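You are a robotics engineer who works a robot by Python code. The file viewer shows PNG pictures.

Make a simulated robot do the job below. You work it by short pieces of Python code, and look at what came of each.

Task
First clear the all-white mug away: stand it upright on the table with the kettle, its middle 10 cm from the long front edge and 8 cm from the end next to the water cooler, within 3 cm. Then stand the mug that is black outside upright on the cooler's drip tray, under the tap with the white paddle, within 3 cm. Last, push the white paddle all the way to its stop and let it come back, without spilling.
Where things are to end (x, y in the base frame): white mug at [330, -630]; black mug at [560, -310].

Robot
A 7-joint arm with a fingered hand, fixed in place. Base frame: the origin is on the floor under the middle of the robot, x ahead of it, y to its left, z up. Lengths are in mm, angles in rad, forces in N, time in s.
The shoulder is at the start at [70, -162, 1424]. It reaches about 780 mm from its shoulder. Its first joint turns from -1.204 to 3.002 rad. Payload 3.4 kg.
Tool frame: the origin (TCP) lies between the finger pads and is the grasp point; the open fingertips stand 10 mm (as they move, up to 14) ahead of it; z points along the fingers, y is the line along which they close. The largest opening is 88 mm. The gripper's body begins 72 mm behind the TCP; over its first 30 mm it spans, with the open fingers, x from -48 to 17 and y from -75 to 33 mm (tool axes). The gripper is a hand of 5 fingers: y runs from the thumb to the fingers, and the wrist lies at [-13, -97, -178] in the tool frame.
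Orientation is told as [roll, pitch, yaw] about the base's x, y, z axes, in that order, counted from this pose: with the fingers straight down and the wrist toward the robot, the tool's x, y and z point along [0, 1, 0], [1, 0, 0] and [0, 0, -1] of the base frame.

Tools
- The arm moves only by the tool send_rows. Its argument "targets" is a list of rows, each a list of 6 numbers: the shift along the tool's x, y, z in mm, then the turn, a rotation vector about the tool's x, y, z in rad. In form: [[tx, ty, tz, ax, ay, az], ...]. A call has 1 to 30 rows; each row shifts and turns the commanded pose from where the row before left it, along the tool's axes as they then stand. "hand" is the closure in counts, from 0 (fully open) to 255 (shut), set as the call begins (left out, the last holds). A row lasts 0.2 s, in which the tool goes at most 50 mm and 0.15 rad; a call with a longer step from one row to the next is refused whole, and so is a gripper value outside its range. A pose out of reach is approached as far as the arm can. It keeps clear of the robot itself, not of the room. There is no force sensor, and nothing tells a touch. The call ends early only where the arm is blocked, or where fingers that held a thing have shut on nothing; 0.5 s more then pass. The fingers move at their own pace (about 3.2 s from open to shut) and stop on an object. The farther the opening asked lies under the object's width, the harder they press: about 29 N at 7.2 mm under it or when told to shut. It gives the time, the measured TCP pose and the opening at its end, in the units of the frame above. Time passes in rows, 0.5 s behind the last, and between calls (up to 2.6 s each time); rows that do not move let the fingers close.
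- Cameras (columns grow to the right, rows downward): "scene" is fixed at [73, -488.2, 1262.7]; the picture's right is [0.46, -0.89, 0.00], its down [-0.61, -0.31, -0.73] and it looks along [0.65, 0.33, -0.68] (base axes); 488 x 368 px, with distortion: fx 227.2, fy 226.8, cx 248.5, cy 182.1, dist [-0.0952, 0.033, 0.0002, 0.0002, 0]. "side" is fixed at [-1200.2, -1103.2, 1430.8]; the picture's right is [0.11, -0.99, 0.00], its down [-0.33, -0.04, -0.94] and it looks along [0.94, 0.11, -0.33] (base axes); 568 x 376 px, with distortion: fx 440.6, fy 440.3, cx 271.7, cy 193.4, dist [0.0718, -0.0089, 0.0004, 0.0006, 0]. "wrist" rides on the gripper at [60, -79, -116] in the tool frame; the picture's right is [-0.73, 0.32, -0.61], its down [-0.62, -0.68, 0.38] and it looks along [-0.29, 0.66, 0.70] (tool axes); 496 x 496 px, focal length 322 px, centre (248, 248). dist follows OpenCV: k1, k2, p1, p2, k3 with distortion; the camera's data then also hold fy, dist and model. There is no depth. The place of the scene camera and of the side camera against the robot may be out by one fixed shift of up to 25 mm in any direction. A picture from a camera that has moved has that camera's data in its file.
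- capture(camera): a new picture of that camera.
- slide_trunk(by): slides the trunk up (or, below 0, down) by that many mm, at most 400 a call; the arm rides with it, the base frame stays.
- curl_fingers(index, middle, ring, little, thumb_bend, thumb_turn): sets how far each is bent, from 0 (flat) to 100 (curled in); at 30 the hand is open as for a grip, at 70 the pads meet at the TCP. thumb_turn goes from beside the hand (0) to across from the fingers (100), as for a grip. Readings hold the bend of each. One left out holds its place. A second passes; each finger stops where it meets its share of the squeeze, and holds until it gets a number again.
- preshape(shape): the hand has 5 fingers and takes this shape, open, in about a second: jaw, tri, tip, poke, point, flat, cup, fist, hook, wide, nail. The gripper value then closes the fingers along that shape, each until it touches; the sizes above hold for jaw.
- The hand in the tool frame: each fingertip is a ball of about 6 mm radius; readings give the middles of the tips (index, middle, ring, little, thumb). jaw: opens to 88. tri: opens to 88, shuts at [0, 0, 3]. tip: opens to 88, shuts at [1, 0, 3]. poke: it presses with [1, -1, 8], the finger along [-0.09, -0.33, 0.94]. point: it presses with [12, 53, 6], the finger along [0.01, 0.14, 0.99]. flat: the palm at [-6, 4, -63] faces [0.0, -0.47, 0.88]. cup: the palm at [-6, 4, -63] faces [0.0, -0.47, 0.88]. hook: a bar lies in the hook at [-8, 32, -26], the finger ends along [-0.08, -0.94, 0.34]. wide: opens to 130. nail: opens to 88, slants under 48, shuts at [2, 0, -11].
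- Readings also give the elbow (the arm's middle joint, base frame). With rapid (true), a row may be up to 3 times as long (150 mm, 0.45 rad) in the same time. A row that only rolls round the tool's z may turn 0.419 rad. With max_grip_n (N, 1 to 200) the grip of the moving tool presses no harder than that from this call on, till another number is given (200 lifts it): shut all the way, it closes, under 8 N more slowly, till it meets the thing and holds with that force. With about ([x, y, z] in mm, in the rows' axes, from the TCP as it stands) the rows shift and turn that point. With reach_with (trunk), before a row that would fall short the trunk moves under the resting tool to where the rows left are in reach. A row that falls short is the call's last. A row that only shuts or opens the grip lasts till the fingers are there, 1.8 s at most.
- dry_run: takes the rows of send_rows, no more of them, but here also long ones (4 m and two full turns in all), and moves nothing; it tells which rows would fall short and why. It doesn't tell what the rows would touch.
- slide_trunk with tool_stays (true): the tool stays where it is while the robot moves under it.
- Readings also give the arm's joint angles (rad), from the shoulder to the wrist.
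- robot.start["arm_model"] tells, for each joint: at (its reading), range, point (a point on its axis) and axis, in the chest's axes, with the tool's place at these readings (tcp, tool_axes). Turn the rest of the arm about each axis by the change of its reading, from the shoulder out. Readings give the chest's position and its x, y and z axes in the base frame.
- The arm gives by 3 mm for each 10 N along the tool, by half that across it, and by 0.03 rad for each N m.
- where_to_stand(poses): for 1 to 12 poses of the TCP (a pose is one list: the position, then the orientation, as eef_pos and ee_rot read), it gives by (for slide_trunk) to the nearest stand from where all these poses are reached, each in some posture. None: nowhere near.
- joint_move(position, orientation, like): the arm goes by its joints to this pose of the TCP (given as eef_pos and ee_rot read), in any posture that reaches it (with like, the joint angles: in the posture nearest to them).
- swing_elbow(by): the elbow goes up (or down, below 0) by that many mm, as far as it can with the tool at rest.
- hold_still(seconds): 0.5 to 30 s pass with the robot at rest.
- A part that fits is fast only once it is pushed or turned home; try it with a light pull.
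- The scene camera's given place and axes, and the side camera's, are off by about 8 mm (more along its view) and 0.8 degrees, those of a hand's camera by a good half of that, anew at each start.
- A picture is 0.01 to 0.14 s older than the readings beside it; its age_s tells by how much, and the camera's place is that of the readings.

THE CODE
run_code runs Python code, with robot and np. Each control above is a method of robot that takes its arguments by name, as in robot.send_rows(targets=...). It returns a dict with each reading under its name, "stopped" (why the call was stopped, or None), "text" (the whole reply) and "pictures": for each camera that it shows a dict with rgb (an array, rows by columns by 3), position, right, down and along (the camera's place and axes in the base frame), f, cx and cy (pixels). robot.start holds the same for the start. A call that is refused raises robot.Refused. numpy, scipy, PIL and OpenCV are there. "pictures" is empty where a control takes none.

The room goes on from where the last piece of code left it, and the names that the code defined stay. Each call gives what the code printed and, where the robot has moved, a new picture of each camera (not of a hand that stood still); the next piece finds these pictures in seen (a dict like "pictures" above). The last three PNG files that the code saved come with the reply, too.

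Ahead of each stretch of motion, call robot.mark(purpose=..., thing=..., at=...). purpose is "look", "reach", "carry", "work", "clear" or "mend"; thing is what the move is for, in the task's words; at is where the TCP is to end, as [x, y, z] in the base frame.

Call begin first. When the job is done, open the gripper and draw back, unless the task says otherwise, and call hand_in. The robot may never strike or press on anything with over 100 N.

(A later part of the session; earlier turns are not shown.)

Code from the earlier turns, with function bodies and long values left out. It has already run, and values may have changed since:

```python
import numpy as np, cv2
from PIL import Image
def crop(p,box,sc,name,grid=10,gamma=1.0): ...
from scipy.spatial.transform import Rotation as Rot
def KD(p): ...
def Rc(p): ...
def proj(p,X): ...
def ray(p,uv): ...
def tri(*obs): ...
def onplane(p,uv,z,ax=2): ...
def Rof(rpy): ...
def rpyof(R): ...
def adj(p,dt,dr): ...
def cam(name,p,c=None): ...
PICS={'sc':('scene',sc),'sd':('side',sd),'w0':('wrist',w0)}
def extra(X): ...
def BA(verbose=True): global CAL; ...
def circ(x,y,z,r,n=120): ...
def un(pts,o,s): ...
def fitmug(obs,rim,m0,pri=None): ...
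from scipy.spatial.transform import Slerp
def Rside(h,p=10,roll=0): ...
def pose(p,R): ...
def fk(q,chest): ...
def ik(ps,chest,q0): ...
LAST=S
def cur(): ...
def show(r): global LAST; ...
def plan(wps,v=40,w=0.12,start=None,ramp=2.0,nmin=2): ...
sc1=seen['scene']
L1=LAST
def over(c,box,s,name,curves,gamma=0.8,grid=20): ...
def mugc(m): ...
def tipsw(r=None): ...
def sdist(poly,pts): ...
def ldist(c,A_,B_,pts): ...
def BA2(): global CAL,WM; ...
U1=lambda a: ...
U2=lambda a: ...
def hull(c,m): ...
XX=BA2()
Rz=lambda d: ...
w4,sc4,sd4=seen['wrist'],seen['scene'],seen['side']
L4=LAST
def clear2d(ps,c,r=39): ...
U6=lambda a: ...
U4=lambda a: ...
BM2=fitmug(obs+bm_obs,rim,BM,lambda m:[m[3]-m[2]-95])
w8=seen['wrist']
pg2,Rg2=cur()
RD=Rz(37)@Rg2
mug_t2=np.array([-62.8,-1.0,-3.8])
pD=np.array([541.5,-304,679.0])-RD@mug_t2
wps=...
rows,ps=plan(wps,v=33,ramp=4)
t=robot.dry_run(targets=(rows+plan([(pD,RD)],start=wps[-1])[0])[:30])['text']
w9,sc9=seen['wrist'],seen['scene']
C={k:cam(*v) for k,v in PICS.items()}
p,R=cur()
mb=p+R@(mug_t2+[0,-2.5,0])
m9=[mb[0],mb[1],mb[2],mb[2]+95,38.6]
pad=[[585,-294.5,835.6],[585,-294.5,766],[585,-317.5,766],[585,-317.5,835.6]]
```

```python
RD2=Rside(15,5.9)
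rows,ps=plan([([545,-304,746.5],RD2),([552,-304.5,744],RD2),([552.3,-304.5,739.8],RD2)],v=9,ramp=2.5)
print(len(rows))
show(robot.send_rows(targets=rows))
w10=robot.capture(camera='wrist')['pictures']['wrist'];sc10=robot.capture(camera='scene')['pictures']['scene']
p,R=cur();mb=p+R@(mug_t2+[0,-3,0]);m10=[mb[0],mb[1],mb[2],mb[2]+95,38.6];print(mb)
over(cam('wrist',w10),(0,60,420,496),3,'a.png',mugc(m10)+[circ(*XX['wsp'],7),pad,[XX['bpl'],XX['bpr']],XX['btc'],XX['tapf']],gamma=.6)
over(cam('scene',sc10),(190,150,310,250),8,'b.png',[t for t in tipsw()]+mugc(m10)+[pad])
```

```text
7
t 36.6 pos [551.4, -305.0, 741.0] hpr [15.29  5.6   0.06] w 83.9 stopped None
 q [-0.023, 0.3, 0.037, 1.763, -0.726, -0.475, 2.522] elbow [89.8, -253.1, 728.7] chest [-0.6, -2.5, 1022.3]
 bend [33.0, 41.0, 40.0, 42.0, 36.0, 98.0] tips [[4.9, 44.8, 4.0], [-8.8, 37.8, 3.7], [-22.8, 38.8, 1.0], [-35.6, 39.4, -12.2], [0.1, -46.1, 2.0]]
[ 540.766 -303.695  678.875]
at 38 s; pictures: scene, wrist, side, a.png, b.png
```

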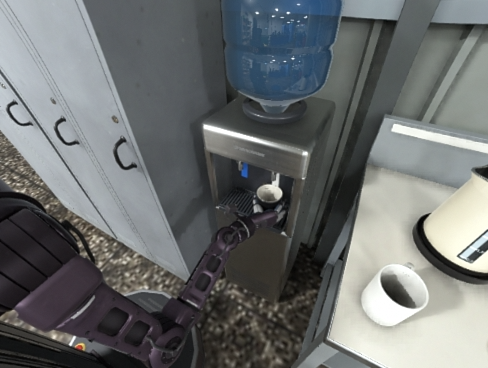

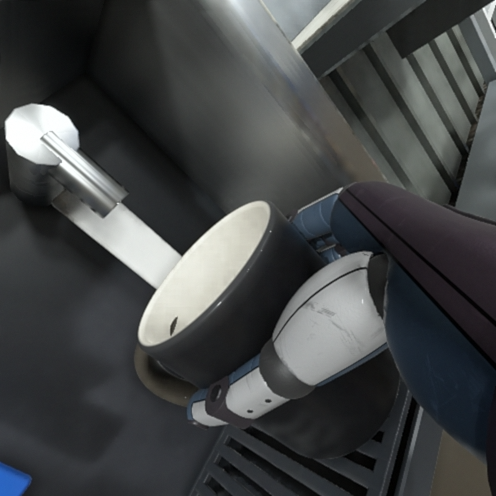

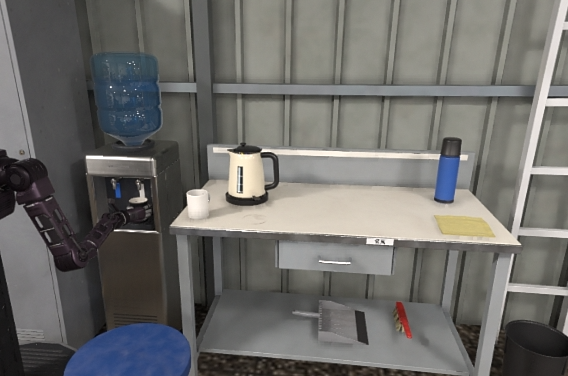

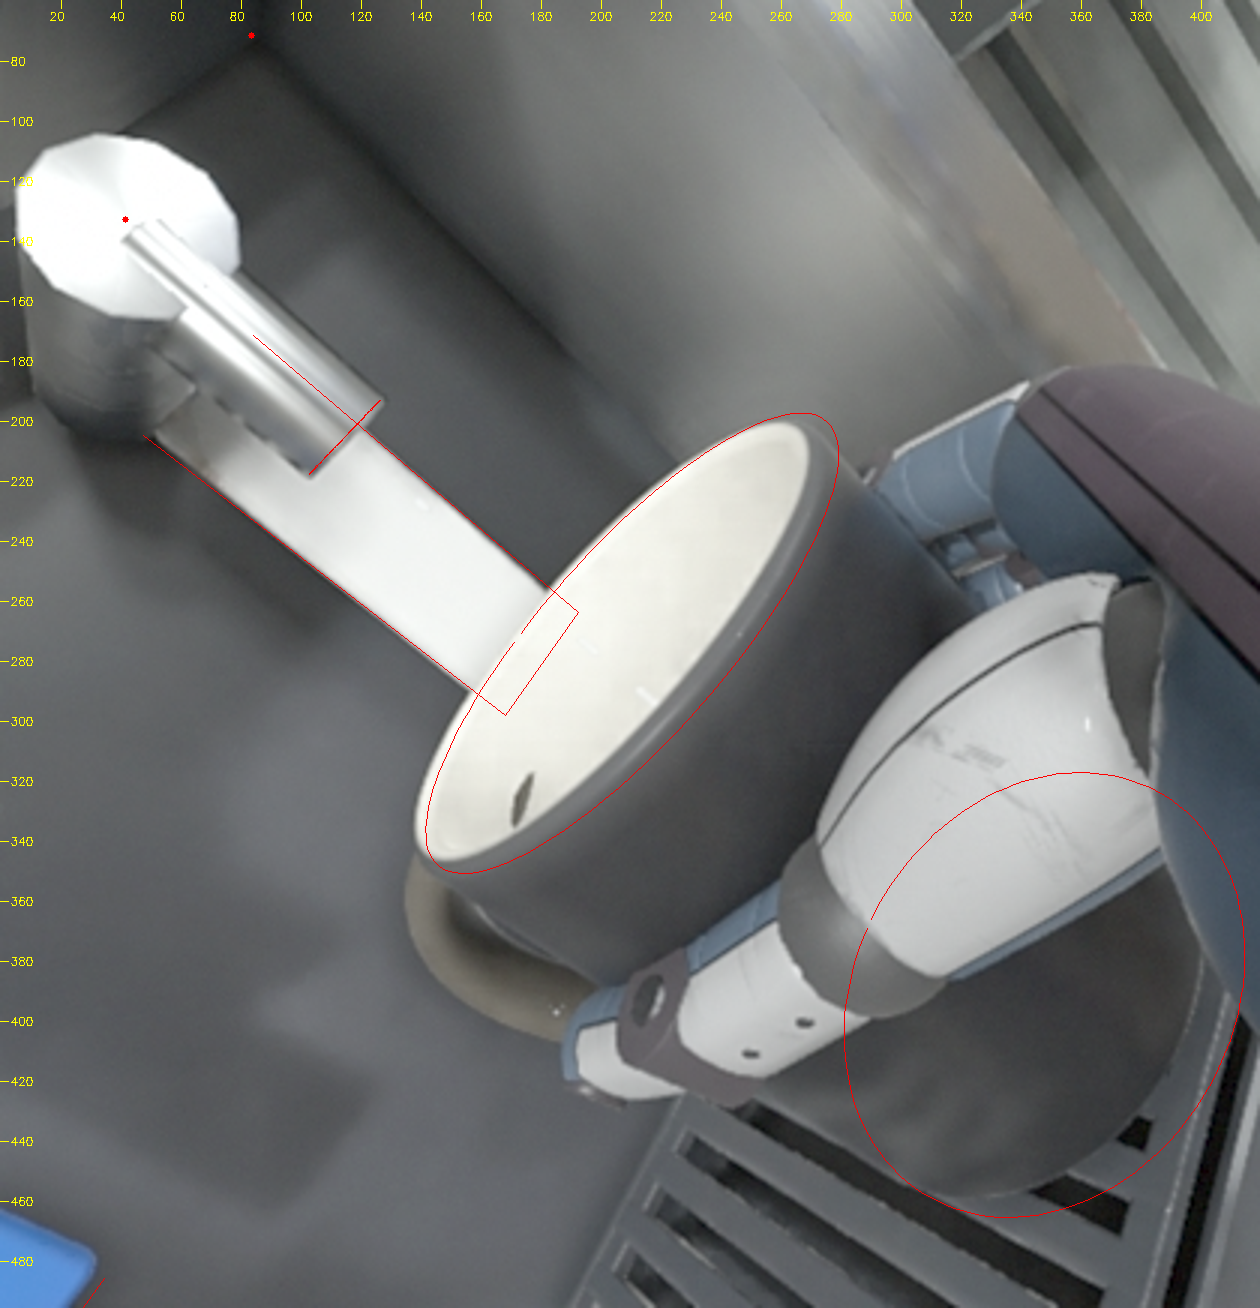

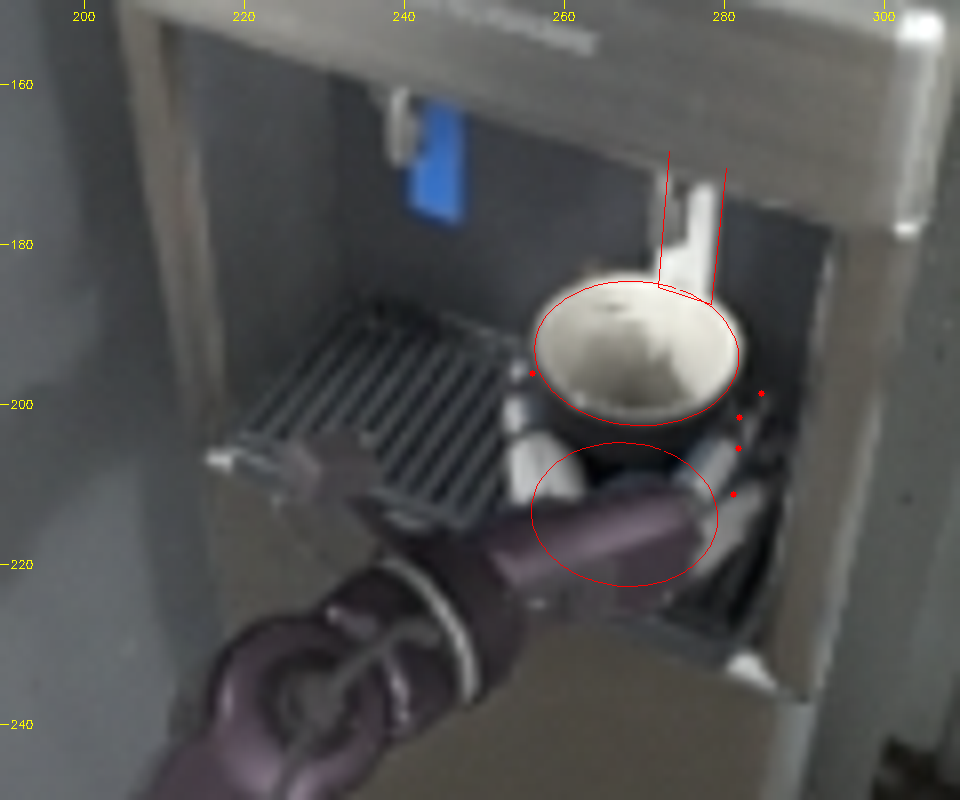

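```python
w11=seen['wrist']
def enh(p,box,s):
    a=np.asarray(p['rgb']).astype(np.float32).mean(2);d=a-cv2.medianBlur(a.astype(np.uint8),9)
    d=np.clip(128+d*10,0,255).astype(np.uint8)[box[1]:box[3],box[0]:box[2]]
    return cv2.cvtColor(cv2.resize(d,None,fx=s,fy=s,interpolation=cv2.INTER_CUBIC),cv2.COLOR_GRAY2RGB)
b=(90,180,250,330)
Image.fromarray(np.vstack([np.hstack([crop(w,b,3,None,0) for w in(w9,w10,w11)]),np.hstack([enh(w,b,3) for w in(w9,w10,w11)])])).save('a.png')
```

```text
at 38 s; pictures: a.png
```

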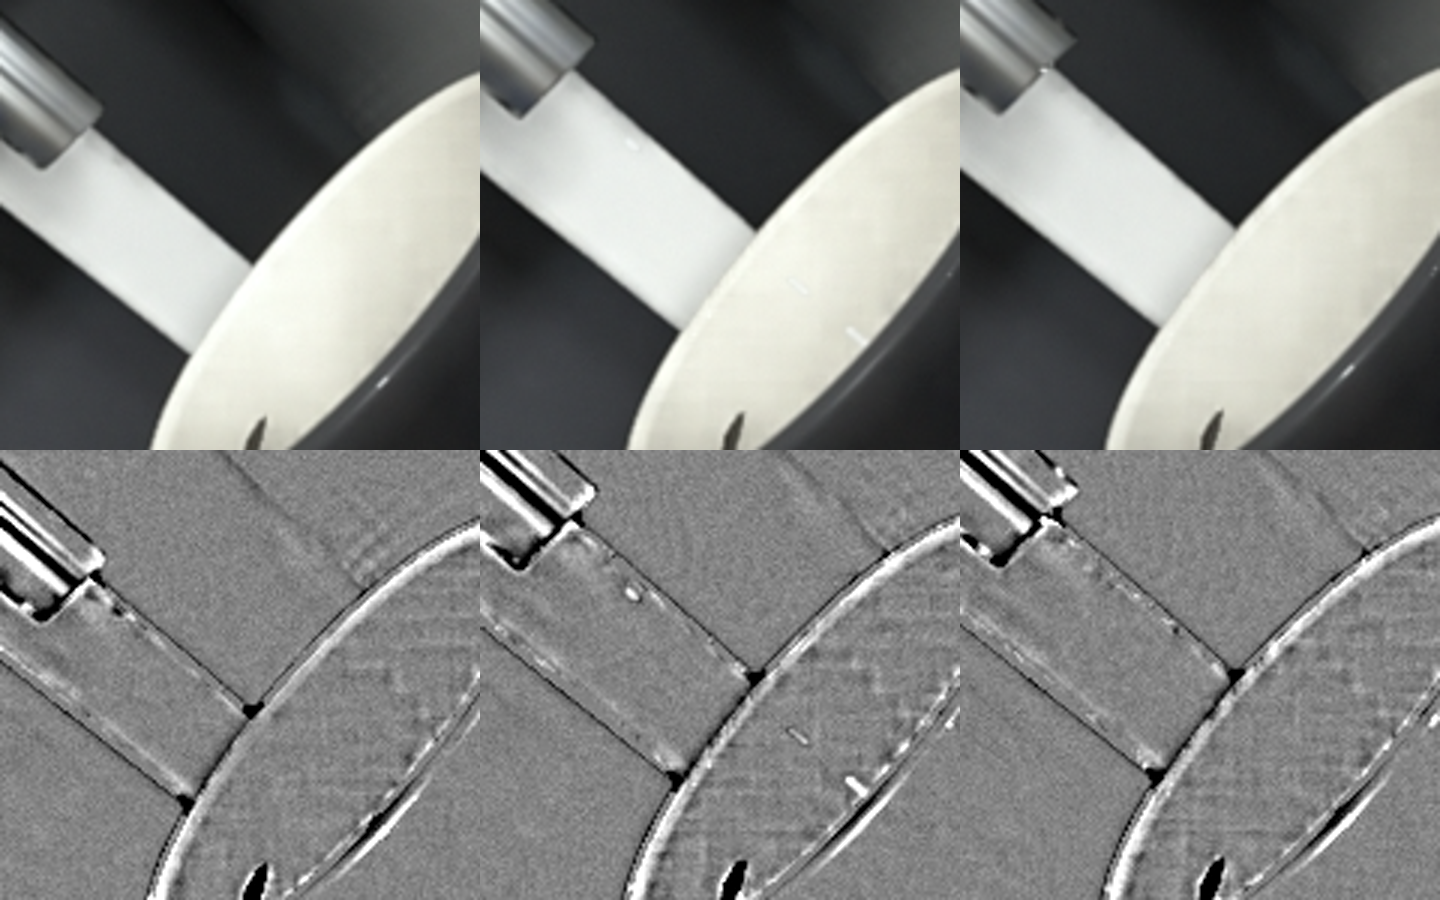

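```python
p,R=cur()
robot.mark(purpose='mend',thing='black mug',at=(p+[-4,0,0]).round().tolist())
rows,ps=plan([(p+[-2.2,0,0.8],R),(p+[-4.2,0,0],R)],v=2,ramp=1)
show(robot.send_rows(targets=rows))
w12=robot.capture(camera='wrist')['pictures']['wrist'];w13=robot.capture(camera='wrist')['pictures']['wrist']
Image.fromarray(np.vstack([np.hstack([crop(w,b,3,None,0) for w in(w11,w12,w13)]),np.hstack([enh(w,b,3) for w in(w11,w12,w13)])])).save('a.png')
p,R=cur();mb=p+R@(mug_t2+[0,-3,0]);m10=[mb[0],mb[1],mb[2],mb[2]+95,38.6];print(mb)
over(cam('wrist',w13),(0,60,420,496),3,'b.png',mugc(m10)+[circ(*XX['wsp'],7),pad,[XX['bpl'],XX['bpr']],XX['btc'],XX['tapf']],gamma=.6)
```

```text
t 39.9 pos [548.0, -303.8, 739.5] hpr [15.29  5.78  0.  ] w 84.2 stopped None
 q [-0.033, 0.298, 0.04, 1.773, -0.726, -0.473, 2.522] elbow [88.1, -253.4, 728.7] chest [-0.2, -2.4, 1022.3]
 bend [33.0, 41.0, 40.0, 42.0, 36.0, 98.0] tips [[5.0, 46.4, 3.1], [-8.8, 37.8, 3.7], [-21.5, 39.2, 0.6], [-37.7, 38.9, -11.1], [0.7, -46.2, 0.9]]
[ 537.203 -302.604  677.401]
at 41 s; pictures: scene, wrist, side, a.png, b.png
```

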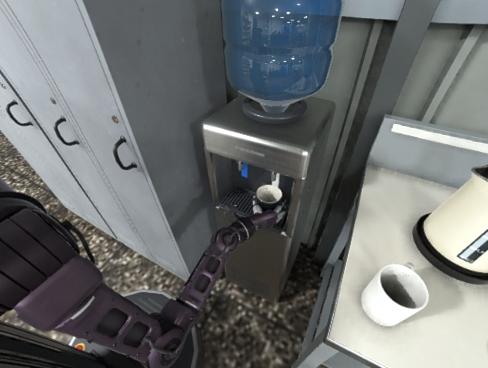

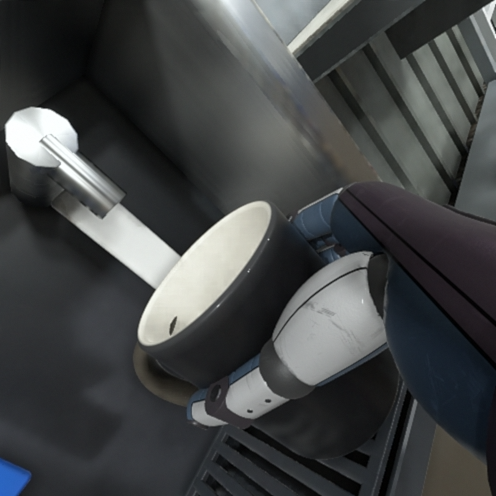

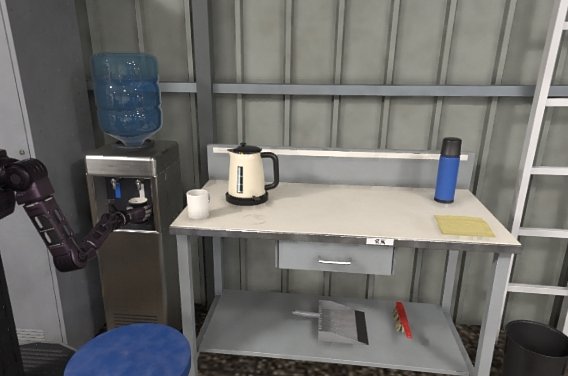

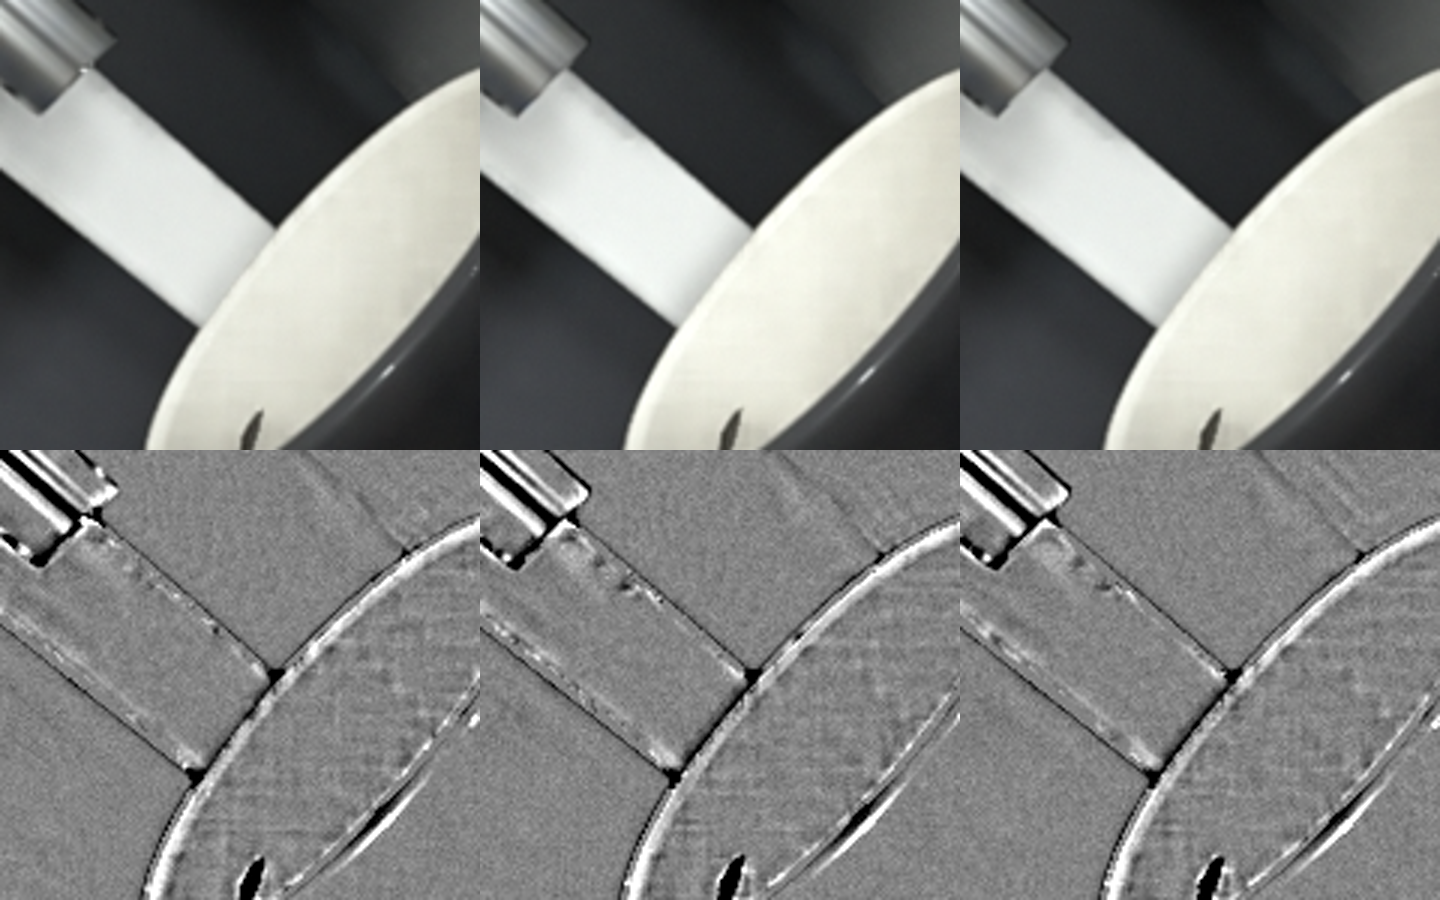

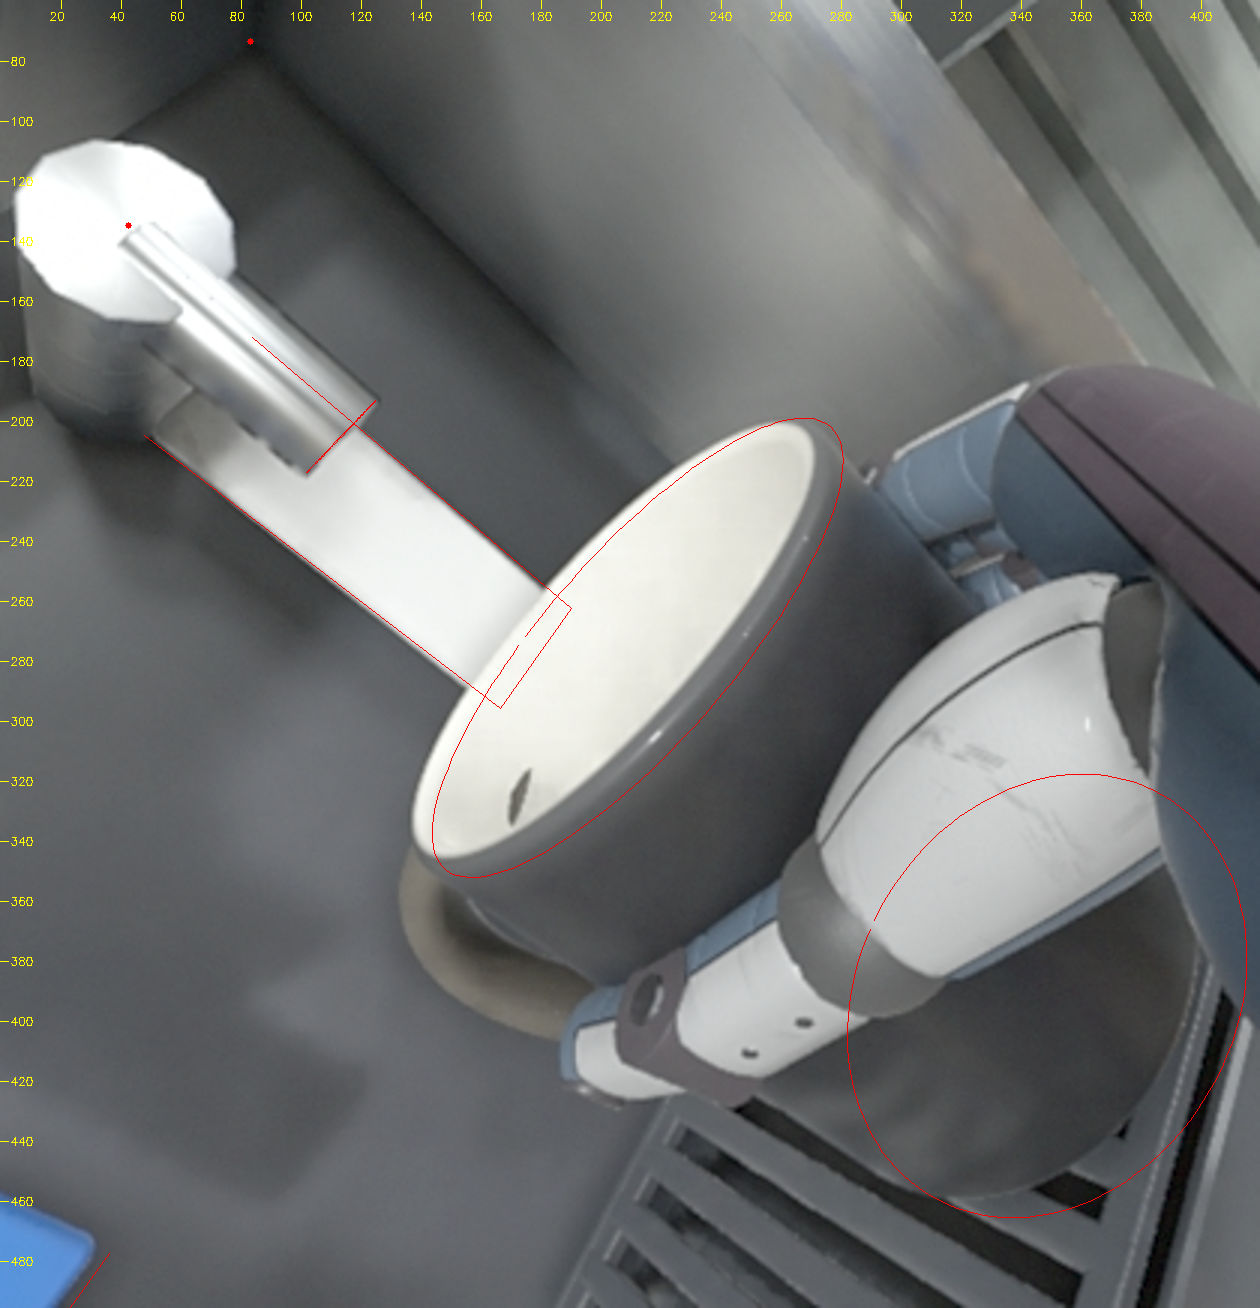

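```python
def totool(c,uv,L,xt):
    R=Rof(L['ee_rot']);o=R.T@(c['position']-L['eef_pos']);d=R.T@ray(c,uv);return (o+d*(xt-o[0])/d[0]).round()
c4=cam('scene',sc4)
for n,a,xt in [('tip',(731,440),5),('dip',(708,463),8),('pip',(665,498),8),('mcp',(572,557),8),('back',(590,590),0),('palm',(500,490),5),('thumbtip',(398,218),0),('thumb ip',(375,250),3),('thumb mcp',(362,325),3),('thumb base',(370,420),3),('wrist top',(225,430),10),('cam',(100,290),65),('camL',(35,275),65),('camR',(170,310),65),('camT',(75,238),65)]:
    print(n,totool(c4,un(a,(310,230),6),L4,xt))
c1=cam('scene',sc1)
for n,a,xt in [('tip',(706,361),5),('dip',(700,383),8),('pip',(652,402),8),('mcp',(555,422),8),('thumbtip',(437,254),0),('thumb mcp',(432,325),3),('thumb base',(432,395),3)]:
    print(n,totool(c1,un(a,(170,180),7),L1,xt))
# cooler head lower front edge and alcove top corner
print([onplane(C['w1'],un(a,(0,0),3),877.5).tolist() for a in [(0,440),(195,375)]],[onplane(C['w1'],un(a,(0,0),3),-374,1).tolist() for a in [(198,340),(190,395)]])
print([onplane(C['w1'],un(a,(0,0),3),-388,1).tolist() for a in [(215,300),(180,255)]])
```

```text
tip [ 5. 47. -0.]
dip [  8.  43. -15.]
pip [  8.  38. -34.]
mcp [  8.  25. -68.]
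back [  0.  33. -66.]
palm [  5.   6. -63.]
thumbtip [  0. -47.   1.]
thumb ip [  3. -47. -18.]
thumb mcp [  3. -40. -44.]
thumb base [  3. -26. -69.]
wrist top [  10.  -52. -106.]
cam [  65.  -91. -136.]
camL [  65. -104. -144.]
camR [  65.  -77. -128.]
camT [  65. -103. -129.]
tip [ 5. 59. -7.]
dip [  8.  62. -21.]
pip [  8.  50. -39.]
mcp [  8.  23. -65.]
thumbtip [  0. -62.  -3.]
thumb mcp [  3. -42. -41.]
thumb base [  3. -24. -72.]
[[484.0, -311.6, 877.5], [509.0, -367.8, 877.5]] [[507.4, -374.0, 882.3], [522.7, -374.0, 878.3]]
[[510.1, -388.0, 887.9], [507.7, -388.0, 897.7]]
at 41 s; pictures: none, as the robot has not moved
```

```python
def seg(a,b,r,n=8): return [list(np.array(a)*(1-t)+np.array(b)*t)+[r] for t in np.linspace(0,1,n)]
def handmodel(tip,thumb=(0,-7,-12)):
    H=seg((6,24,-66),tip,7,16)
    for m in[(-9,26,-65),(-23,23,-66),(-37,17,-70)]:
        m=np.array(m,float);pip=m+[0,-13,35];H+=[list(m)+[10]]+seg(m,pip,8,5)+seg(pip,pip+[0,-20,-6],8,3)
    for x in(6,-9,-23,-37): H+=seg((x,15,-71),(x,-50,-106),12,6)
    H+=seg((3,-25,-70),(3,-36,-44),14,3)+seg((3,-36,-44),(2,-30,-18),9,3)+seg((2,-30,-18),thumb,8,3)
    H+=[[-13,-58,-120,31],[-13,-97,-178,45],[62,-85,-126,24]]
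    return np.array(H,float)
def dseg(Q,a,b):
    a=np.array(a,float);d=np.array(b)-a;t=np.clip((Q-a)@d/(d@d),0,1);return np.linalg.norm(Q-a-t[:,None]*d,axis=1)
def dbox(Q,lo,hi): return np.linalg.norm(np.maximum(np.maximum(np.array(lo)-Q,Q-np.array(hi)),0),axis=1)
MUG=np.array([538.5,-302.5])
def clr(H,p,R):
    Q=H[:,:3]@R.T+p;r=H[:,3];hd=np.array([np.cos(.61),np.sin(.61)])
    d={'mug':np.hypot(np.maximum(np.linalg.norm(Q[:,:2]-MUG,axis=1)-38.6,0),np.maximum(Q[:,2]-776,0)),
    'handle':np.minimum(dseg(Q,[*(MUG+40*hd),758],[*(MUG+62*hd),755]),dseg(Q,[*(MUG+69*hd),748],[*(MUG+69*hd),710]))-7,
    'stream':dseg(Q,[560,-305.3,700],[560,-305.3,815])-3,'spout':np.hypot(np.maximum(np.linalg.norm(Q[:,:2]-[560,-305.3],axis=1)-7,0),np.maximum(815-Q[:,2],0)),
    'tap':dbox(Q,[553,-321,835],[611,-290,866]),'btap':np.minimum(dbox(Q,[553,-210,835],[611,-179,866]),dbox(Q,[553,-202,815],[567,-187,850])),
    'bpad':dbox(Q,[580,-206,766],[586,-183,836]),'back':611-Q[:,0],'head':dbox(Q,[503,-400,877],[800,-100,980]),
    'left':dbox(Q,[503,-127,0],[800,-100,980]),'right':dbox(Q,[503,-400,0],[800,-373,980]),'tray':dbox(Q,[492,-372,0],[800,-128,680])}
    return {k:(v-r).min() for k,v in d.items()}
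def Rfinger(phi,pit,rol,fd):
    fd=np.array(fd,float);fd/=np.linalg.norm(fd);up=np.array([1,0,0.]);up-=fd*(up@fd);up/=np.linalg.norm(up)
    Ft=np.c_[fd,np.cross(up,fd),up]
    return Rot.from_euler('ZYX',[phi,pit,rol],degrees=True).as_matrix()@Ft.T
tip=np.array([7,88,-31.]);H=handmodel(tip);out=[]
for phi in range(-60,-25,5):
  for pit in range(0,31,5):
    for rol in range(-30,46,15):
      for z in(788,792):
        R=Rfinger(phi,pit,rol,tip-[6,24,-66]);cs=[clr(H,np.array([x,-302,z])-R@tip,R) for x in(576,586,597)]
        c={k:round(min(a[k] for a in cs),1) for k in cs[0]}
        out.append((min(v+(6 if k in('stream','back') else 0) for k,v in c.items()),phi,pit,rol,z,c))
out.sort(key=lambda a:-a[0])
for o in out[:14]: print(o[:5],{k:float(v) for k,v in o[5].items() if v<25})
```

```text
(np.float64(3.4), -30, 25, -30, 792) {'mug': 3.4, 'stream': 0.9, 'spout': 7.5, 'tap': 16.4, 'btap': 14.4, 'bpad': 23.0, 'back': 7.0, 'head': 3.7}
(np.float64(1.3), -30, 25, -30, 788) {'mug': 1.3, 'handle': 23.7, 'stream': 0.9, 'spout': 10.2, 'tap': 19.7, 'btap': 17.2, 'bpad': 23.0, 'back': 7.0, 'head': 3.7}
(np.float64(0.6), -35, 20, -15, 792) {'mug': 1.4, 'stream': 2.1, 'spout': 10.6, 'tap': 22.9, 'btap': 0.6, 'bpad': 5.3, 'back': 7.0, 'head': 9.3}
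(np.float64(0.5), -30, 5, 45, 792) {'mug': 3.4, 'handle': 23.4, 'stream': 1.1, 'spout': 15.1, 'btap': 0.5, 'bpad': 14.7, 'back': 7.0, 'head': 22.2}
(np.float64(0.3), -30, 25, -15, 788) {'mug': 0.9, 'handle': 23.7, 'stream': 0.9, 'spout': 10.2, 'tap': 19.7, 'btap': 0.3, 'bpad': 13.2, 'back': 7.0, 'head': 8.6}
(np.float64(0.2), -35, 20, -15, 788) {'mug': 0.2, 'handle': 23.4, 'stream': 2.1, 'spout': 14.0, 'btap': 4.4, 'bpad': 5.3, 'back': 7.0, 'head': 9.3}
(np.float64(0.2), -30, 5, 45, 788) {'mug': 0.2, 'handle': 19.5, 'stream': 1.1, 'spout': 19.0, 'btap': 0.5, 'bpad': 14.7, 'back': 7.0}
(np.float64(0.1), -35, 20, -30, 792) {'mug': 0.1, 'stream': 2.1, 'spout': 10.6, 'tap': 22.9, 'btap': 15.9, 'bpad': 14.3, 'back': 7.0, 'head': 2.9}
(np.float64(-1.0), -30, 10, 45, 788) {'mug': 5.0, 'handle': 21.8, 'stream': 1.1, 'spout': 17.3, 'btap': -1.0, 'bpad': 14.5, 'back': 7.0, 'head': 18.3}
(np.float64(-1.0), -30, 10, 45, 792) {'mug': 9.0, 'stream': 1.1, 'spout': 13.5, 'btap': -1.0, 'bpad': 14.5, 'back': 7.0, 'head': 14.3}
(np.float64(-1.2), -30, 25, -15, 792) {'mug': 4.2, 'stream': 0.9, 'spout': 7.5, 'tap': 16.4, 'btap': -1.2, 'bpad': 13.2, 'back': 7.0, 'head': 8.6}
(np.float64(-1.5), -35, 15, -15, 792) {'mug': -1.5, 'stream': 2.0, 'spout': 12.3, 'btap': 8.7, 'bpad': 5.3, 'back': 7.0, 'head': 17.3}
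(np.float64(-1.5), -30, 0, 45, 792) {'mug': -1.5, 'handle': 20.6, 'stream': 1.1, 'spout': 16.4, 'btap': 0.4, 'bpad': 14.7, 'back': 7.0}
(np.float64(-1.6), -40, 15, -30, 792) {'mug': -1.6, 'stream': 2.8, 'spout': 12.9, 'btap': 13.5, 'bpad': 5.4, 'back': 7.0, 'head': -0.8, 'left': 21.7}
at 41 s; pictures: none, as the robot has not moved
```

```python
out=[]
for phi in range(-55,-20,5):
  for pit in range(0,26,5):
    for rol in range(40,101,10):
      for z in(790,):
        R=Rfinger(phi,pit,rol,tip-[6,24,-66]);cs=[clr(H,np.array([x,-301,z])-R@tip,R) for x in(576,586,597)]
        c={k:round(min(a[k] for a in cs),1) for k in cs[0]}
        out.append((min(v+(8 if k in('stream','back') else 0) for k,v in c.items()),phi,pit,rol,z,c))
out.sort(key=lambda a:-a[0])
ch=np.array(LAST['chest position']);q0=np.array(LAST['joint angles'])
for rol in range(40,101,10):
  for o in [o for o in out if o[3]==rol][:3]:
    R=Rfinger(*o[1:4],tip-[6,24,-66]);q,e=ik(pose(np.array([590,-301,790])-R@tip,R),ch,q0)
    print(float(o[0]),o[1:5],{k:float(v) for k,v in o[5].items() if v<25},q.round(2),round(e,1),fk(q,ch)[2][3].round())
```

```text
2.9 (-25, 10, 40, 790) {'mug': 3.8, 'handle': 23.8, 'stream': 0.8, 'spout': 15.1, 'btap': 2.9, 'bpad': 21.7, 'back': 7.0, 'head': 20.8} [ 0.05  0.23  0.    1.9  -0.35 -0.33  2.83] 0.0 [ 115. -232.  723.]
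1.7 (-25, 15, 40, 790) {'mug': 7.0, 'handle': 24.5, 'stream': 0.8, 'spout': 12.7, 'btap': 1.7, 'bpad': 21.2, 'back': 7.0, 'head': 13.3} [ 0.08  0.28 -0.03  1.95 -0.24 -0.49  2.81] 0.0 [ 122. -246.  728.]
0.5 (-25, 20, 40, 790) {'mug': 7.0, 'handle': 24.8, 'stream': 0.7, 'spout': 10.3, 'tap': 21.4, 'btap': 0.5, 'bpad': 22.1, 'back': 7.0, 'head': 6.3} [ 0.11  0.3  -0.04  1.99 -0.14 -0.63  2.77] 0.0 [ 131. -254.  732.]
7.0 (-25, 10, 50, 790) {'mug': 7.0, 'handle': 23.8, 'stream': 0.8, 'spout': 15.1, 'btap': 7.6, 'bpad': 21.6, 'back': 7.0, 'head': 12.1} [ 0.06  0.12  0.07  1.89 -0.35 -0.27  2.89] 0.0 [ 118. -201.  718.]
4.7 (-25, 15, 50, 790) {'mug': 7.0, 'handle': 24.5, 'stream': 0.8, 'spout': 12.7, 'btap': 5.3, 'bpad': 20.6, 'back': 7.0, 'head': 4.7} [ 0.08  0.17  0.04  1.94 -0.27 -0.43  2.88] 0.0 [ 124. -215.  721.]
3.5 (-30, 5, 50, 790) {'mug': 3.6, 'handle': 21.2, 'stream': 1.9, 'spout': 17.3, 'btap': 3.5, 'bpad': 14.0, 'back': 7.0, 'head': 20.0} [ 0.09 -0.08  0.18  1.8  -0.48 -0.08  2.81] 0.0 [ 127. -145.  718.]
4.9 (-25, 10, 60, 790) {'mug': 7.0, 'handle': 23.8, 'stream': 0.8, 'spout': 15.1, 'btap': 6.6, 'bpad': 21.3, 'back': 7.0, 'head': 4.9} [ 0.08  0.01  0.14  1.88 -0.34 -0.21  2.94] 0.0 [ 123. -170.  717.]
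3.5 (-25, 5, 60, 790) {'mug': 3.5, 'handle': 21.7, 'stream': 0.8, 'spout': 17.0, 'btap': 7.8, 'bpad': 22.4, 'back': 7.0, 'head': 12.7} [ 0.07 -0.04  0.19  1.81 -0.36 -0.03  2.9 ] 0.0 [ 121. -157.  716.]
2.9 (-35, 0, 60, 790) {'mug': 5.7, 'handle': 18.1, 'stream': 2.7, 'spout': 18.6, 'btap': 2.9, 'bpad': 6.7, 'back': 7.0, 'head': 20.9} [ 0.18 -0.3   0.37  1.67 -0.4   0.2   2.64] 0.0 [150. -82. 734.]
6.0 (-25, 5, 70, 790) {'mug': 6.0, 'handle': 21.7, 'stream': 0.8, 'spout': 17.0, 'btap': 9.7, 'bpad': 24.0, 'back': 7.0, 'head': 7.1} [ 0.1  -0.12  0.25  1.8  -0.3   0.01  2.94] 0.0 [ 128. -133.  719.]
2.7 (-30, 0, 70, 790) {'mug': 3.4, 'handle': 18.5, 'stream': 1.9, 'spout': 18.5, 'btap': 2.7, 'bpad': 17.1, 'back': 7.0, 'head': 15.3} [ 0.15 -0.24  0.34  1.69 -0.3   0.22  2.79] 0.0 [142. -98. 727.]
2.7 (-30, 5, 70, 790) {'mug': 7.0, 'handle': 21.2, 'stream': 1.9, 'spout': 17.3, 'btap': 2.7, 'bpad': 16.0, 'back': 7.0, 'head': 7.1} [ 0.15 -0.25  0.32  1.77 -0.36  0.05  2.85] 0.0 [141. -96. 728.]
3.4 (-30, 0, 80, 790) {'mug': 3.4, 'handle': 18.5, 'stream': 1.9, 'spout': 18.5, 'btap': 6.8, 'bpad': 20.7, 'back': 7.0, 'head': 11.6} [ 0.17 -0.29  0.38  1.68 -0.23  0.26  2.83] 0.0 [148. -83. 733.]
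3.4 (-25, 5, 80, 790) {'mug': 7.0, 'handle': 21.7, 'stream': 0.8, 'spout': 17.0, 'btap': 9.1, 'back': 7.0, 'head': 3.4} [ 0.12 -0.2   0.3   1.79 -0.25  0.05  2.97] 0.0 [ 135. -111.  723.]
2.3 (-30, 5, 80, 790) {'mug': 7.0, 'handle': 21.2, 'stream': 1.9, 'spout': 17.3, 'btap': 2.3, 'bpad': 19.5, 'back': 7.0, 'head': 3.4} [ 0.18 -0.32  0.38  1.76 -0.29  0.1   2.88] 0.0 [149. -77. 735.]
3.4 (-30, 0, 90, 790) {'mug': 3.4, 'handle': 18.5, 'stream': 1.9, 'spout': 18.5, 'btap': 7.5, 'back': 7.0, 'head': 10.0} [ 0.2  -0.34  0.42  1.68 -0.15  0.29  2.88] 0.0 [154. -70. 738.]
2.0 (-25, 0, 90, 790) {'mug': 2.0, 'handle': 19.2, 'stream': 0.8, 'spout': 18.3, 'tap': 24.7, 'btap': 14.6, 'back': 7.0, 'head': 10.0} [ 0.14 -0.25  0.36  1.72 -0.14  0.24  2.98] 0.0 [140. -97. 727.]
1.8 (-30, 5, 90, 790) {'mug': 7.0, 'handle': 21.2, 'stream': 1.9, 'spout': 17.3, 'tap': 23.1, 'btap': 6.0, 'bpad': 24.6, 'back': 7.0, 'head': 1.8} [ 0.21 -0.38  0.43  1.75 -0.22  0.14  2.91] 0.0 [157. -60. 743.]
6.0 (-35, 0, 100, 790) {'mug': 6.0, 'handle': 18.1, 'stream': 2.7, 'spout': 18.6, 'btap': 6.0, 'bpad': 18.1, 'back': 7.0, 'head': 10.4} [ 0.25 -0.4   0.43  1.62  0.18  0.39  2.62] 0.1 [168. -53. 749.]
3.4 (-30, 0, 100, 790) {'mug': 3.4, 'handle': 18.5, 'stream': 1.9, 'spout': 18.5, 'tap': 22.9, 'btap': 13.6, 'back': 7.0, 'head': 10.4} [ 0.23 -0.39  0.46  1.68 -0.08  0.31  2.93] 0.0 [160. -57. 745.]
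2.1 (-35, 5, 100, 790) {'mug': 7.0, 'handle': 20.9, 'stream': 2.7, 'spout': 17.5, 'tap': 20.6, 'btap': 5.2, 'bpad': 17.6, 'back': 7.0, 'head': 2.1} [ 0.25 -0.4   0.4   1.69  0.54  0.28  2.25] 0.1 [167. -52. 749.]
at 41 s; pictures: none, as the robot has not moved
```

```python
Hw=[]
for x,tp in[(5,(5,53,0)),(-9,(-9,53,1)),(-23,(-23,53,-3)),(-37,(-36,52,-20))]:
    Hw+=seg((x,24,-66),(x,45,-37),8,4)+seg((x,45,-37),(x,53,-20),7.5,3)+seg((x,53,-20),tp,6.5,3)+seg((x,15,-71),(x,-50,-106),12,6)
Hw+=seg((3,-25,-70),(3,-41,-43),11,3)+seg((3,-41,-43),(2,-52,-18),7,3)+seg((2,-52,-18),(0,-53.4,0),6,3)+[[-13,-58,-120,31],[-13,-97,-178,45],[62,-85,-126,24]]
Hw=np.array(Hw,float)
RP=Rfinger(-28,8,48,tip-[6,24,-66]);fdir=RP@(tip-[6,24,-66]);fdir/=np.linalg.norm(fdir)
pS=np.array([576,-301,791])-75*fdir-RP@tip;print(pS,pS+RP@tip)
p,R=cur();sl=Slerp([0,1],Rot.from_matrix([R,RP]))
wps=[(p+[-35,3,3],R),(p+[-72,8,22],sl(.06).as_matrix()),(p+[-82,40,62],sl(.45).as_matrix()),(pS,RP)]
rows,ps=plan(wps,v=24,w=0.12,ramp=2.5)
for a in ps: print(a[0].round(),{k:round(v) for k,v in clr(Hw,*a).items() if v<22})
print(robot.dry_run(targets=rows+plan([(pS+75*fdir,RP),(pS+75*fdir+[21,0,0],RP)],start=wps[-1])[0])['text'])
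```

```text
[ 485.628 -195.166  857.143] [ 510.423 -266.132  801.438]
[ 548. -304.  740.] {'mug': 1, 'right': 4, 'tray': 17}
[ 544. -303.  740.] {'mug': 5, 'right': 5, 'tray': 17}
[ 530. -302.  740.] {'mug': 6, 'right': 6, 'tray': 18}
[ 508. -300.  743.] {'mug': 6, 'right': 8, 'tray': 21}
[ 488. -298.  752.] {'mug': 14, 'right': 17}
[ 474. -293.  767.] {'mug': 19}
[ 469. -284.  779.] {'mug': 15}
[ 467. -275.  790.] {'mug': 10}
[ 466. -265.  801.] {'mug': 6}
[ 467. -253.  812.] {'mug': 6}
[ 469. -239.  824.] {'mug': 10}
[ 474. -225.  836.] {}
[ 480. -209.  848.] {}
[ 484. -199.  855.] {}
[ 486. -195.  857.] {}
every row is in reach
fingertips at the last pose, as now bent (base frame): [[601.0, -264.0, 830.0], [600.0, -248.0, 825.0], [602.0, -240.0, 813.0], [595.0, -232.0, 798.0], [547.0, -201.0, 871.0]]
at 42 s; pictures: scene, wrist, side
```

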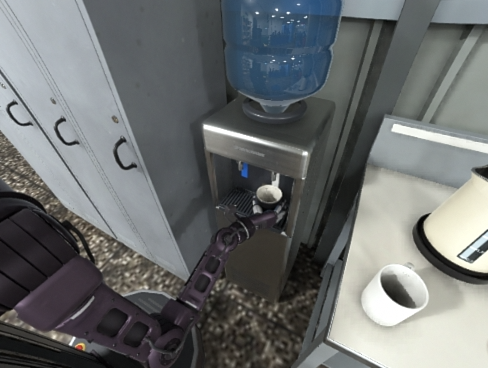

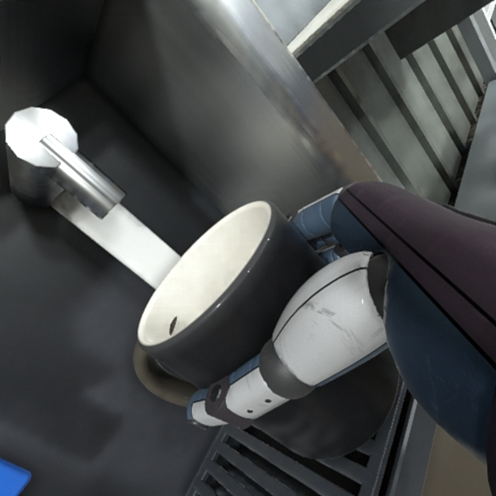

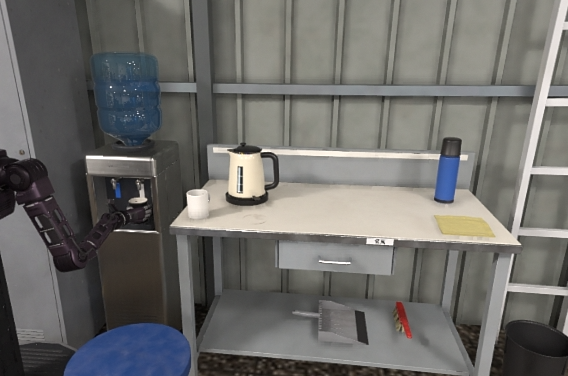

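```python
pS=np.array([576,-301,791])-85*fdir-RP@tip
robot.mark(purpose='clear',thing='black mug',at=[465,-295,762])
show(robot.send_rows(targets=[[0]*6],hand=68))
if LAST['gripper_width']>88:
    p,R=cur();sl=Slerp([0,1],Rot.from_matrix([R,RP]))
    wps=[(p+[-35,3.5,3],R),(p+[-80,9,22],sl(.06).as_matrix()),(p+[-92,42,64],sl(.45).as_matrix()),(pS,RP)]
    rows,ps=plan(wps,v=24,w=0.12,ramp=2.5)
    show(robot.send_rows(targets=rows))
    robot.mark(purpose='reach',thing='white paddle',at=(pS+85*fdir).round().tolist())
    show(robot.curl_fingers(index=0,middle=100,ring=100,little=100,thumb_bend=85))
```

```text
t 47.9 pos [547.3, -303.6, 738.9] hpr [15.29  5.89  0.06] w 78.6 stopped None
 q [-0.035, 0.3, 0.04, 1.773, -0.724, -0.473, 2.522] elbow [88.1, -253.3, 729.7] chest [-0.3, -2.3, 1022.2]
 bend [30.0, 35.0, 35.0, 36.0, 40.0, 98.0] tips [[4.7, 52.0, 1.0], [-8.9, 43.8, 4.2], [-22.3, 45.0, 0.8], [-37.0, 43.2, -13.6], [1.0, -42.3, 2.9]]
at 48 s; pictures: scene, wrist, side
```

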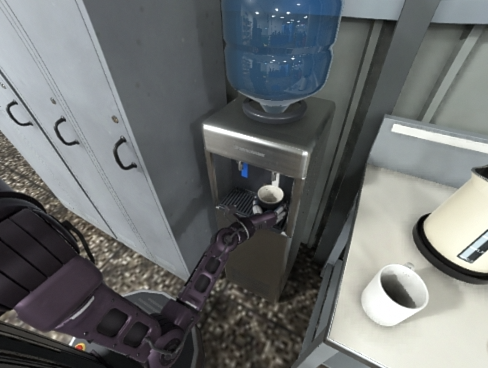

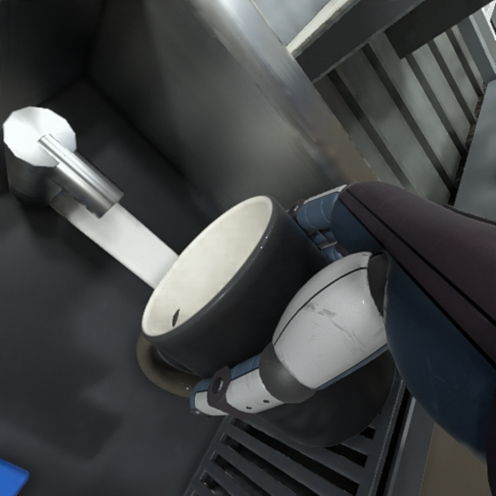

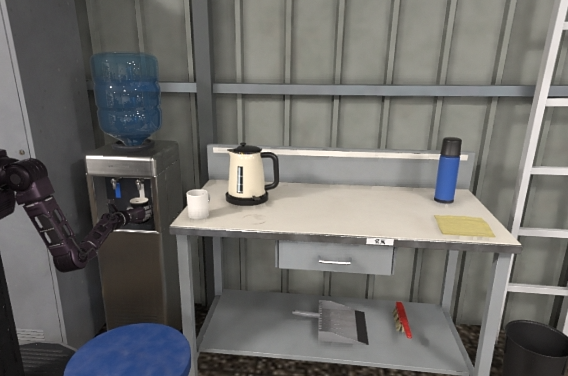

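```python
print(LAST['text'])
r=robot.capture(camera='wrist');print(r['text']);w14=r['pictures']['wrist']
over(cam('wrist',w14),(0,60,420,496),3,'a.png',mugc([539.5,-306.5,680,775,38.6])+[circ(*XX['wsp'],7),pad],gamma=.6)
over(cam('scene',seen['scene']),(190,150,310,250),8,'b.png',[t for t in tipsw()]+mugc([539.5,-306.5,680,775,38.6])+[pad])
```

```text
time: 47.9
eef_pos: [547.3, -303.6, 738.9]
ee_rot: [1.468, 0.001, -1.304]
gripper_width: 78.6
shape: wide
bend: [30.0, 35.0, 35.0, 36.0, 40.0, 98.0]
fingertips: [[4.7, 52.0, 1.0], [-8.9, 43.8, 4.2], [-22.3, 45.0, 0.8], [-37.0, 43.2, -13.6], [1.0, -42.3, 2.9]]
joint angles: [-0.035, 0.3, 0.04, 1.773, -0.724, -0.473, 2.522]
elbow: [88.1, -253.3, 729.7]
joints allow a turn about the tool's z of: [2.269, -0.175]
trunk travel left (down, up): [-510.0, 430.0]
chest position: [-0.3, -2.3, 1022.2]
chest axes: [[1.0, 0.0, -0.0001], [0.0, 1.0, 0.0016], [0.0001, -0.0016, 1.0]]
taken
at 50 s; pictures: a.png, b.png
```

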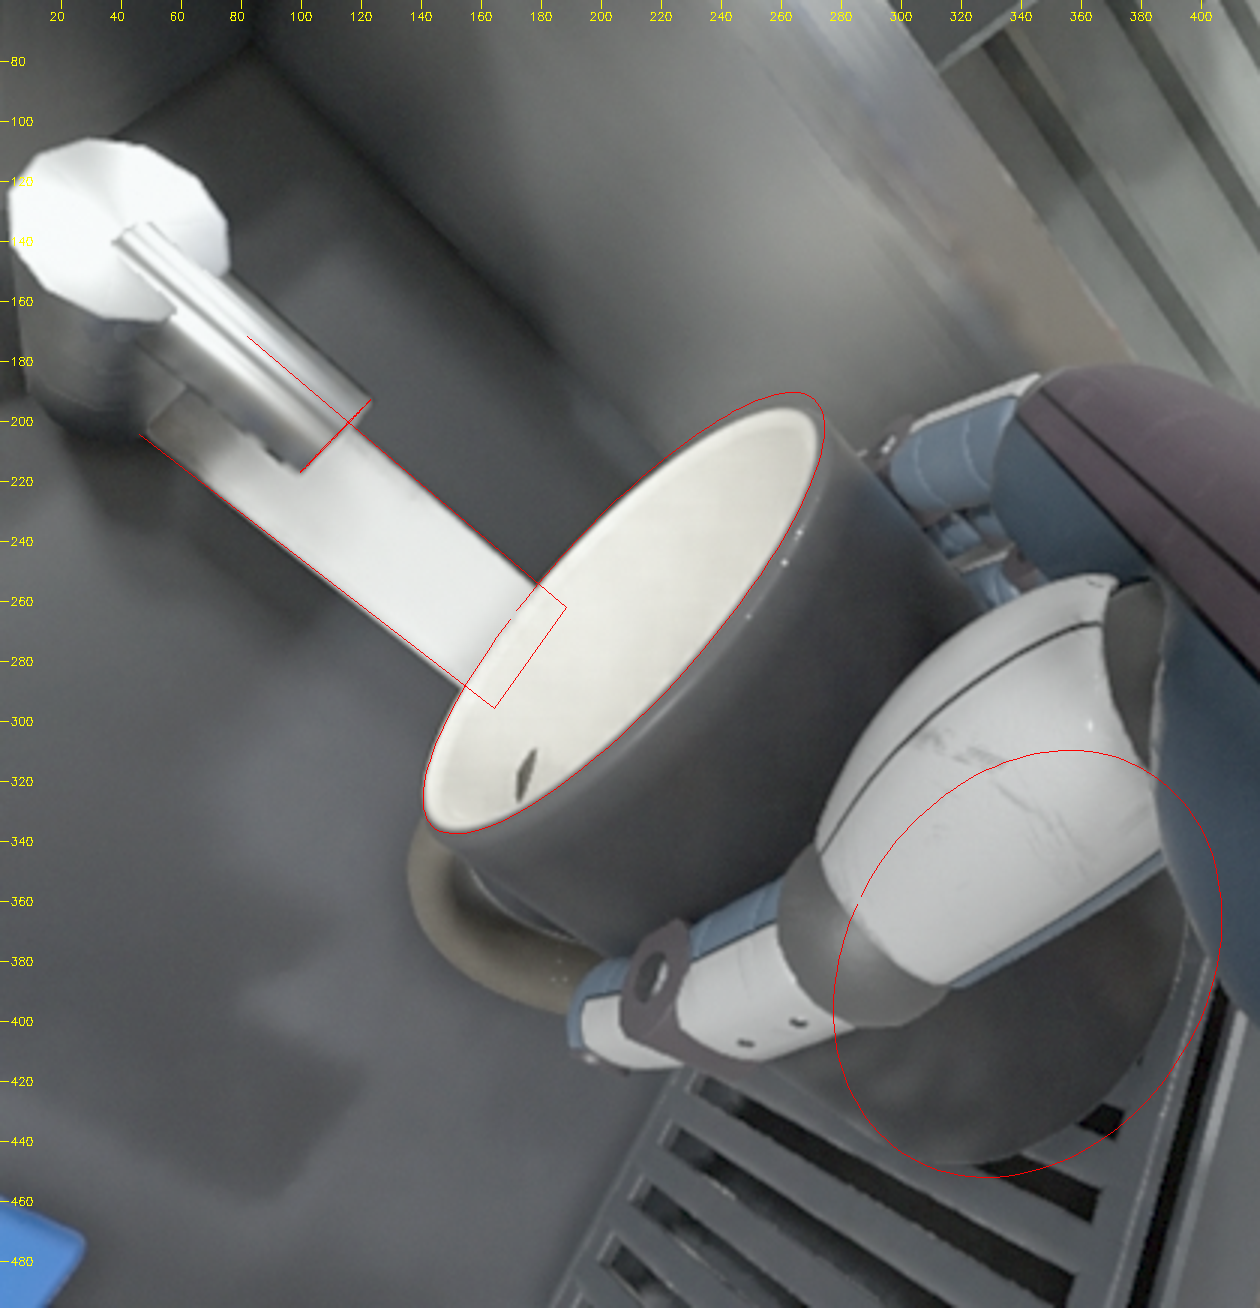

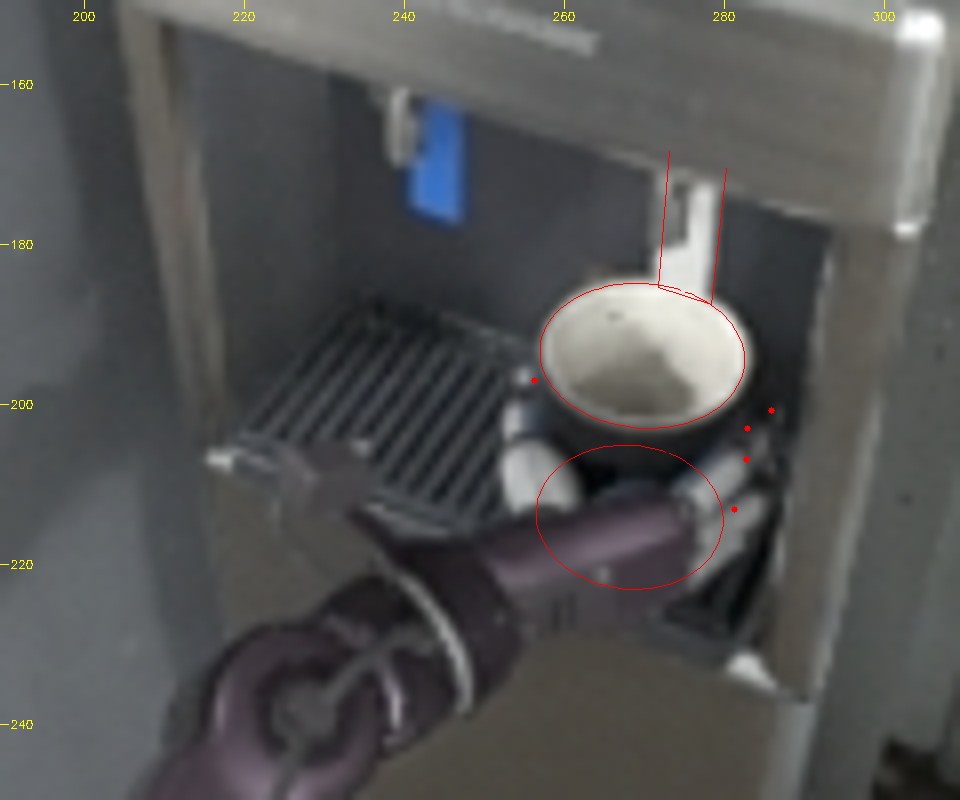

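```python
MUG=np.array([539.5,-306.5])
show(robot.send_rows(targets=[[0]*6],hand=56))
```

```text
t 53.5 pos [548.6, -302.4, 739.8] hpr [15.42  5.72  0.17] w 101.1 stopped None
 q [-0.033, 0.3, 0.038, 1.773, -0.723, -0.475, 2.522] elbow [91.0, -252.8, 728.6] chest [-1.1, -0.9, 1022.6]
 bend [26.0, 25.0, 25.0, 20.0, 3.0, 98.0] tips [[4.3, 57.0, -2.4], [-9.1, 56.6, 0.2], [-23.3, 56.3, -4.0], [-35.7, 54.7, -20.5], [-0.1, -55.9, -1.5]]
at 54 s; pictures: scene, wrist, side
```

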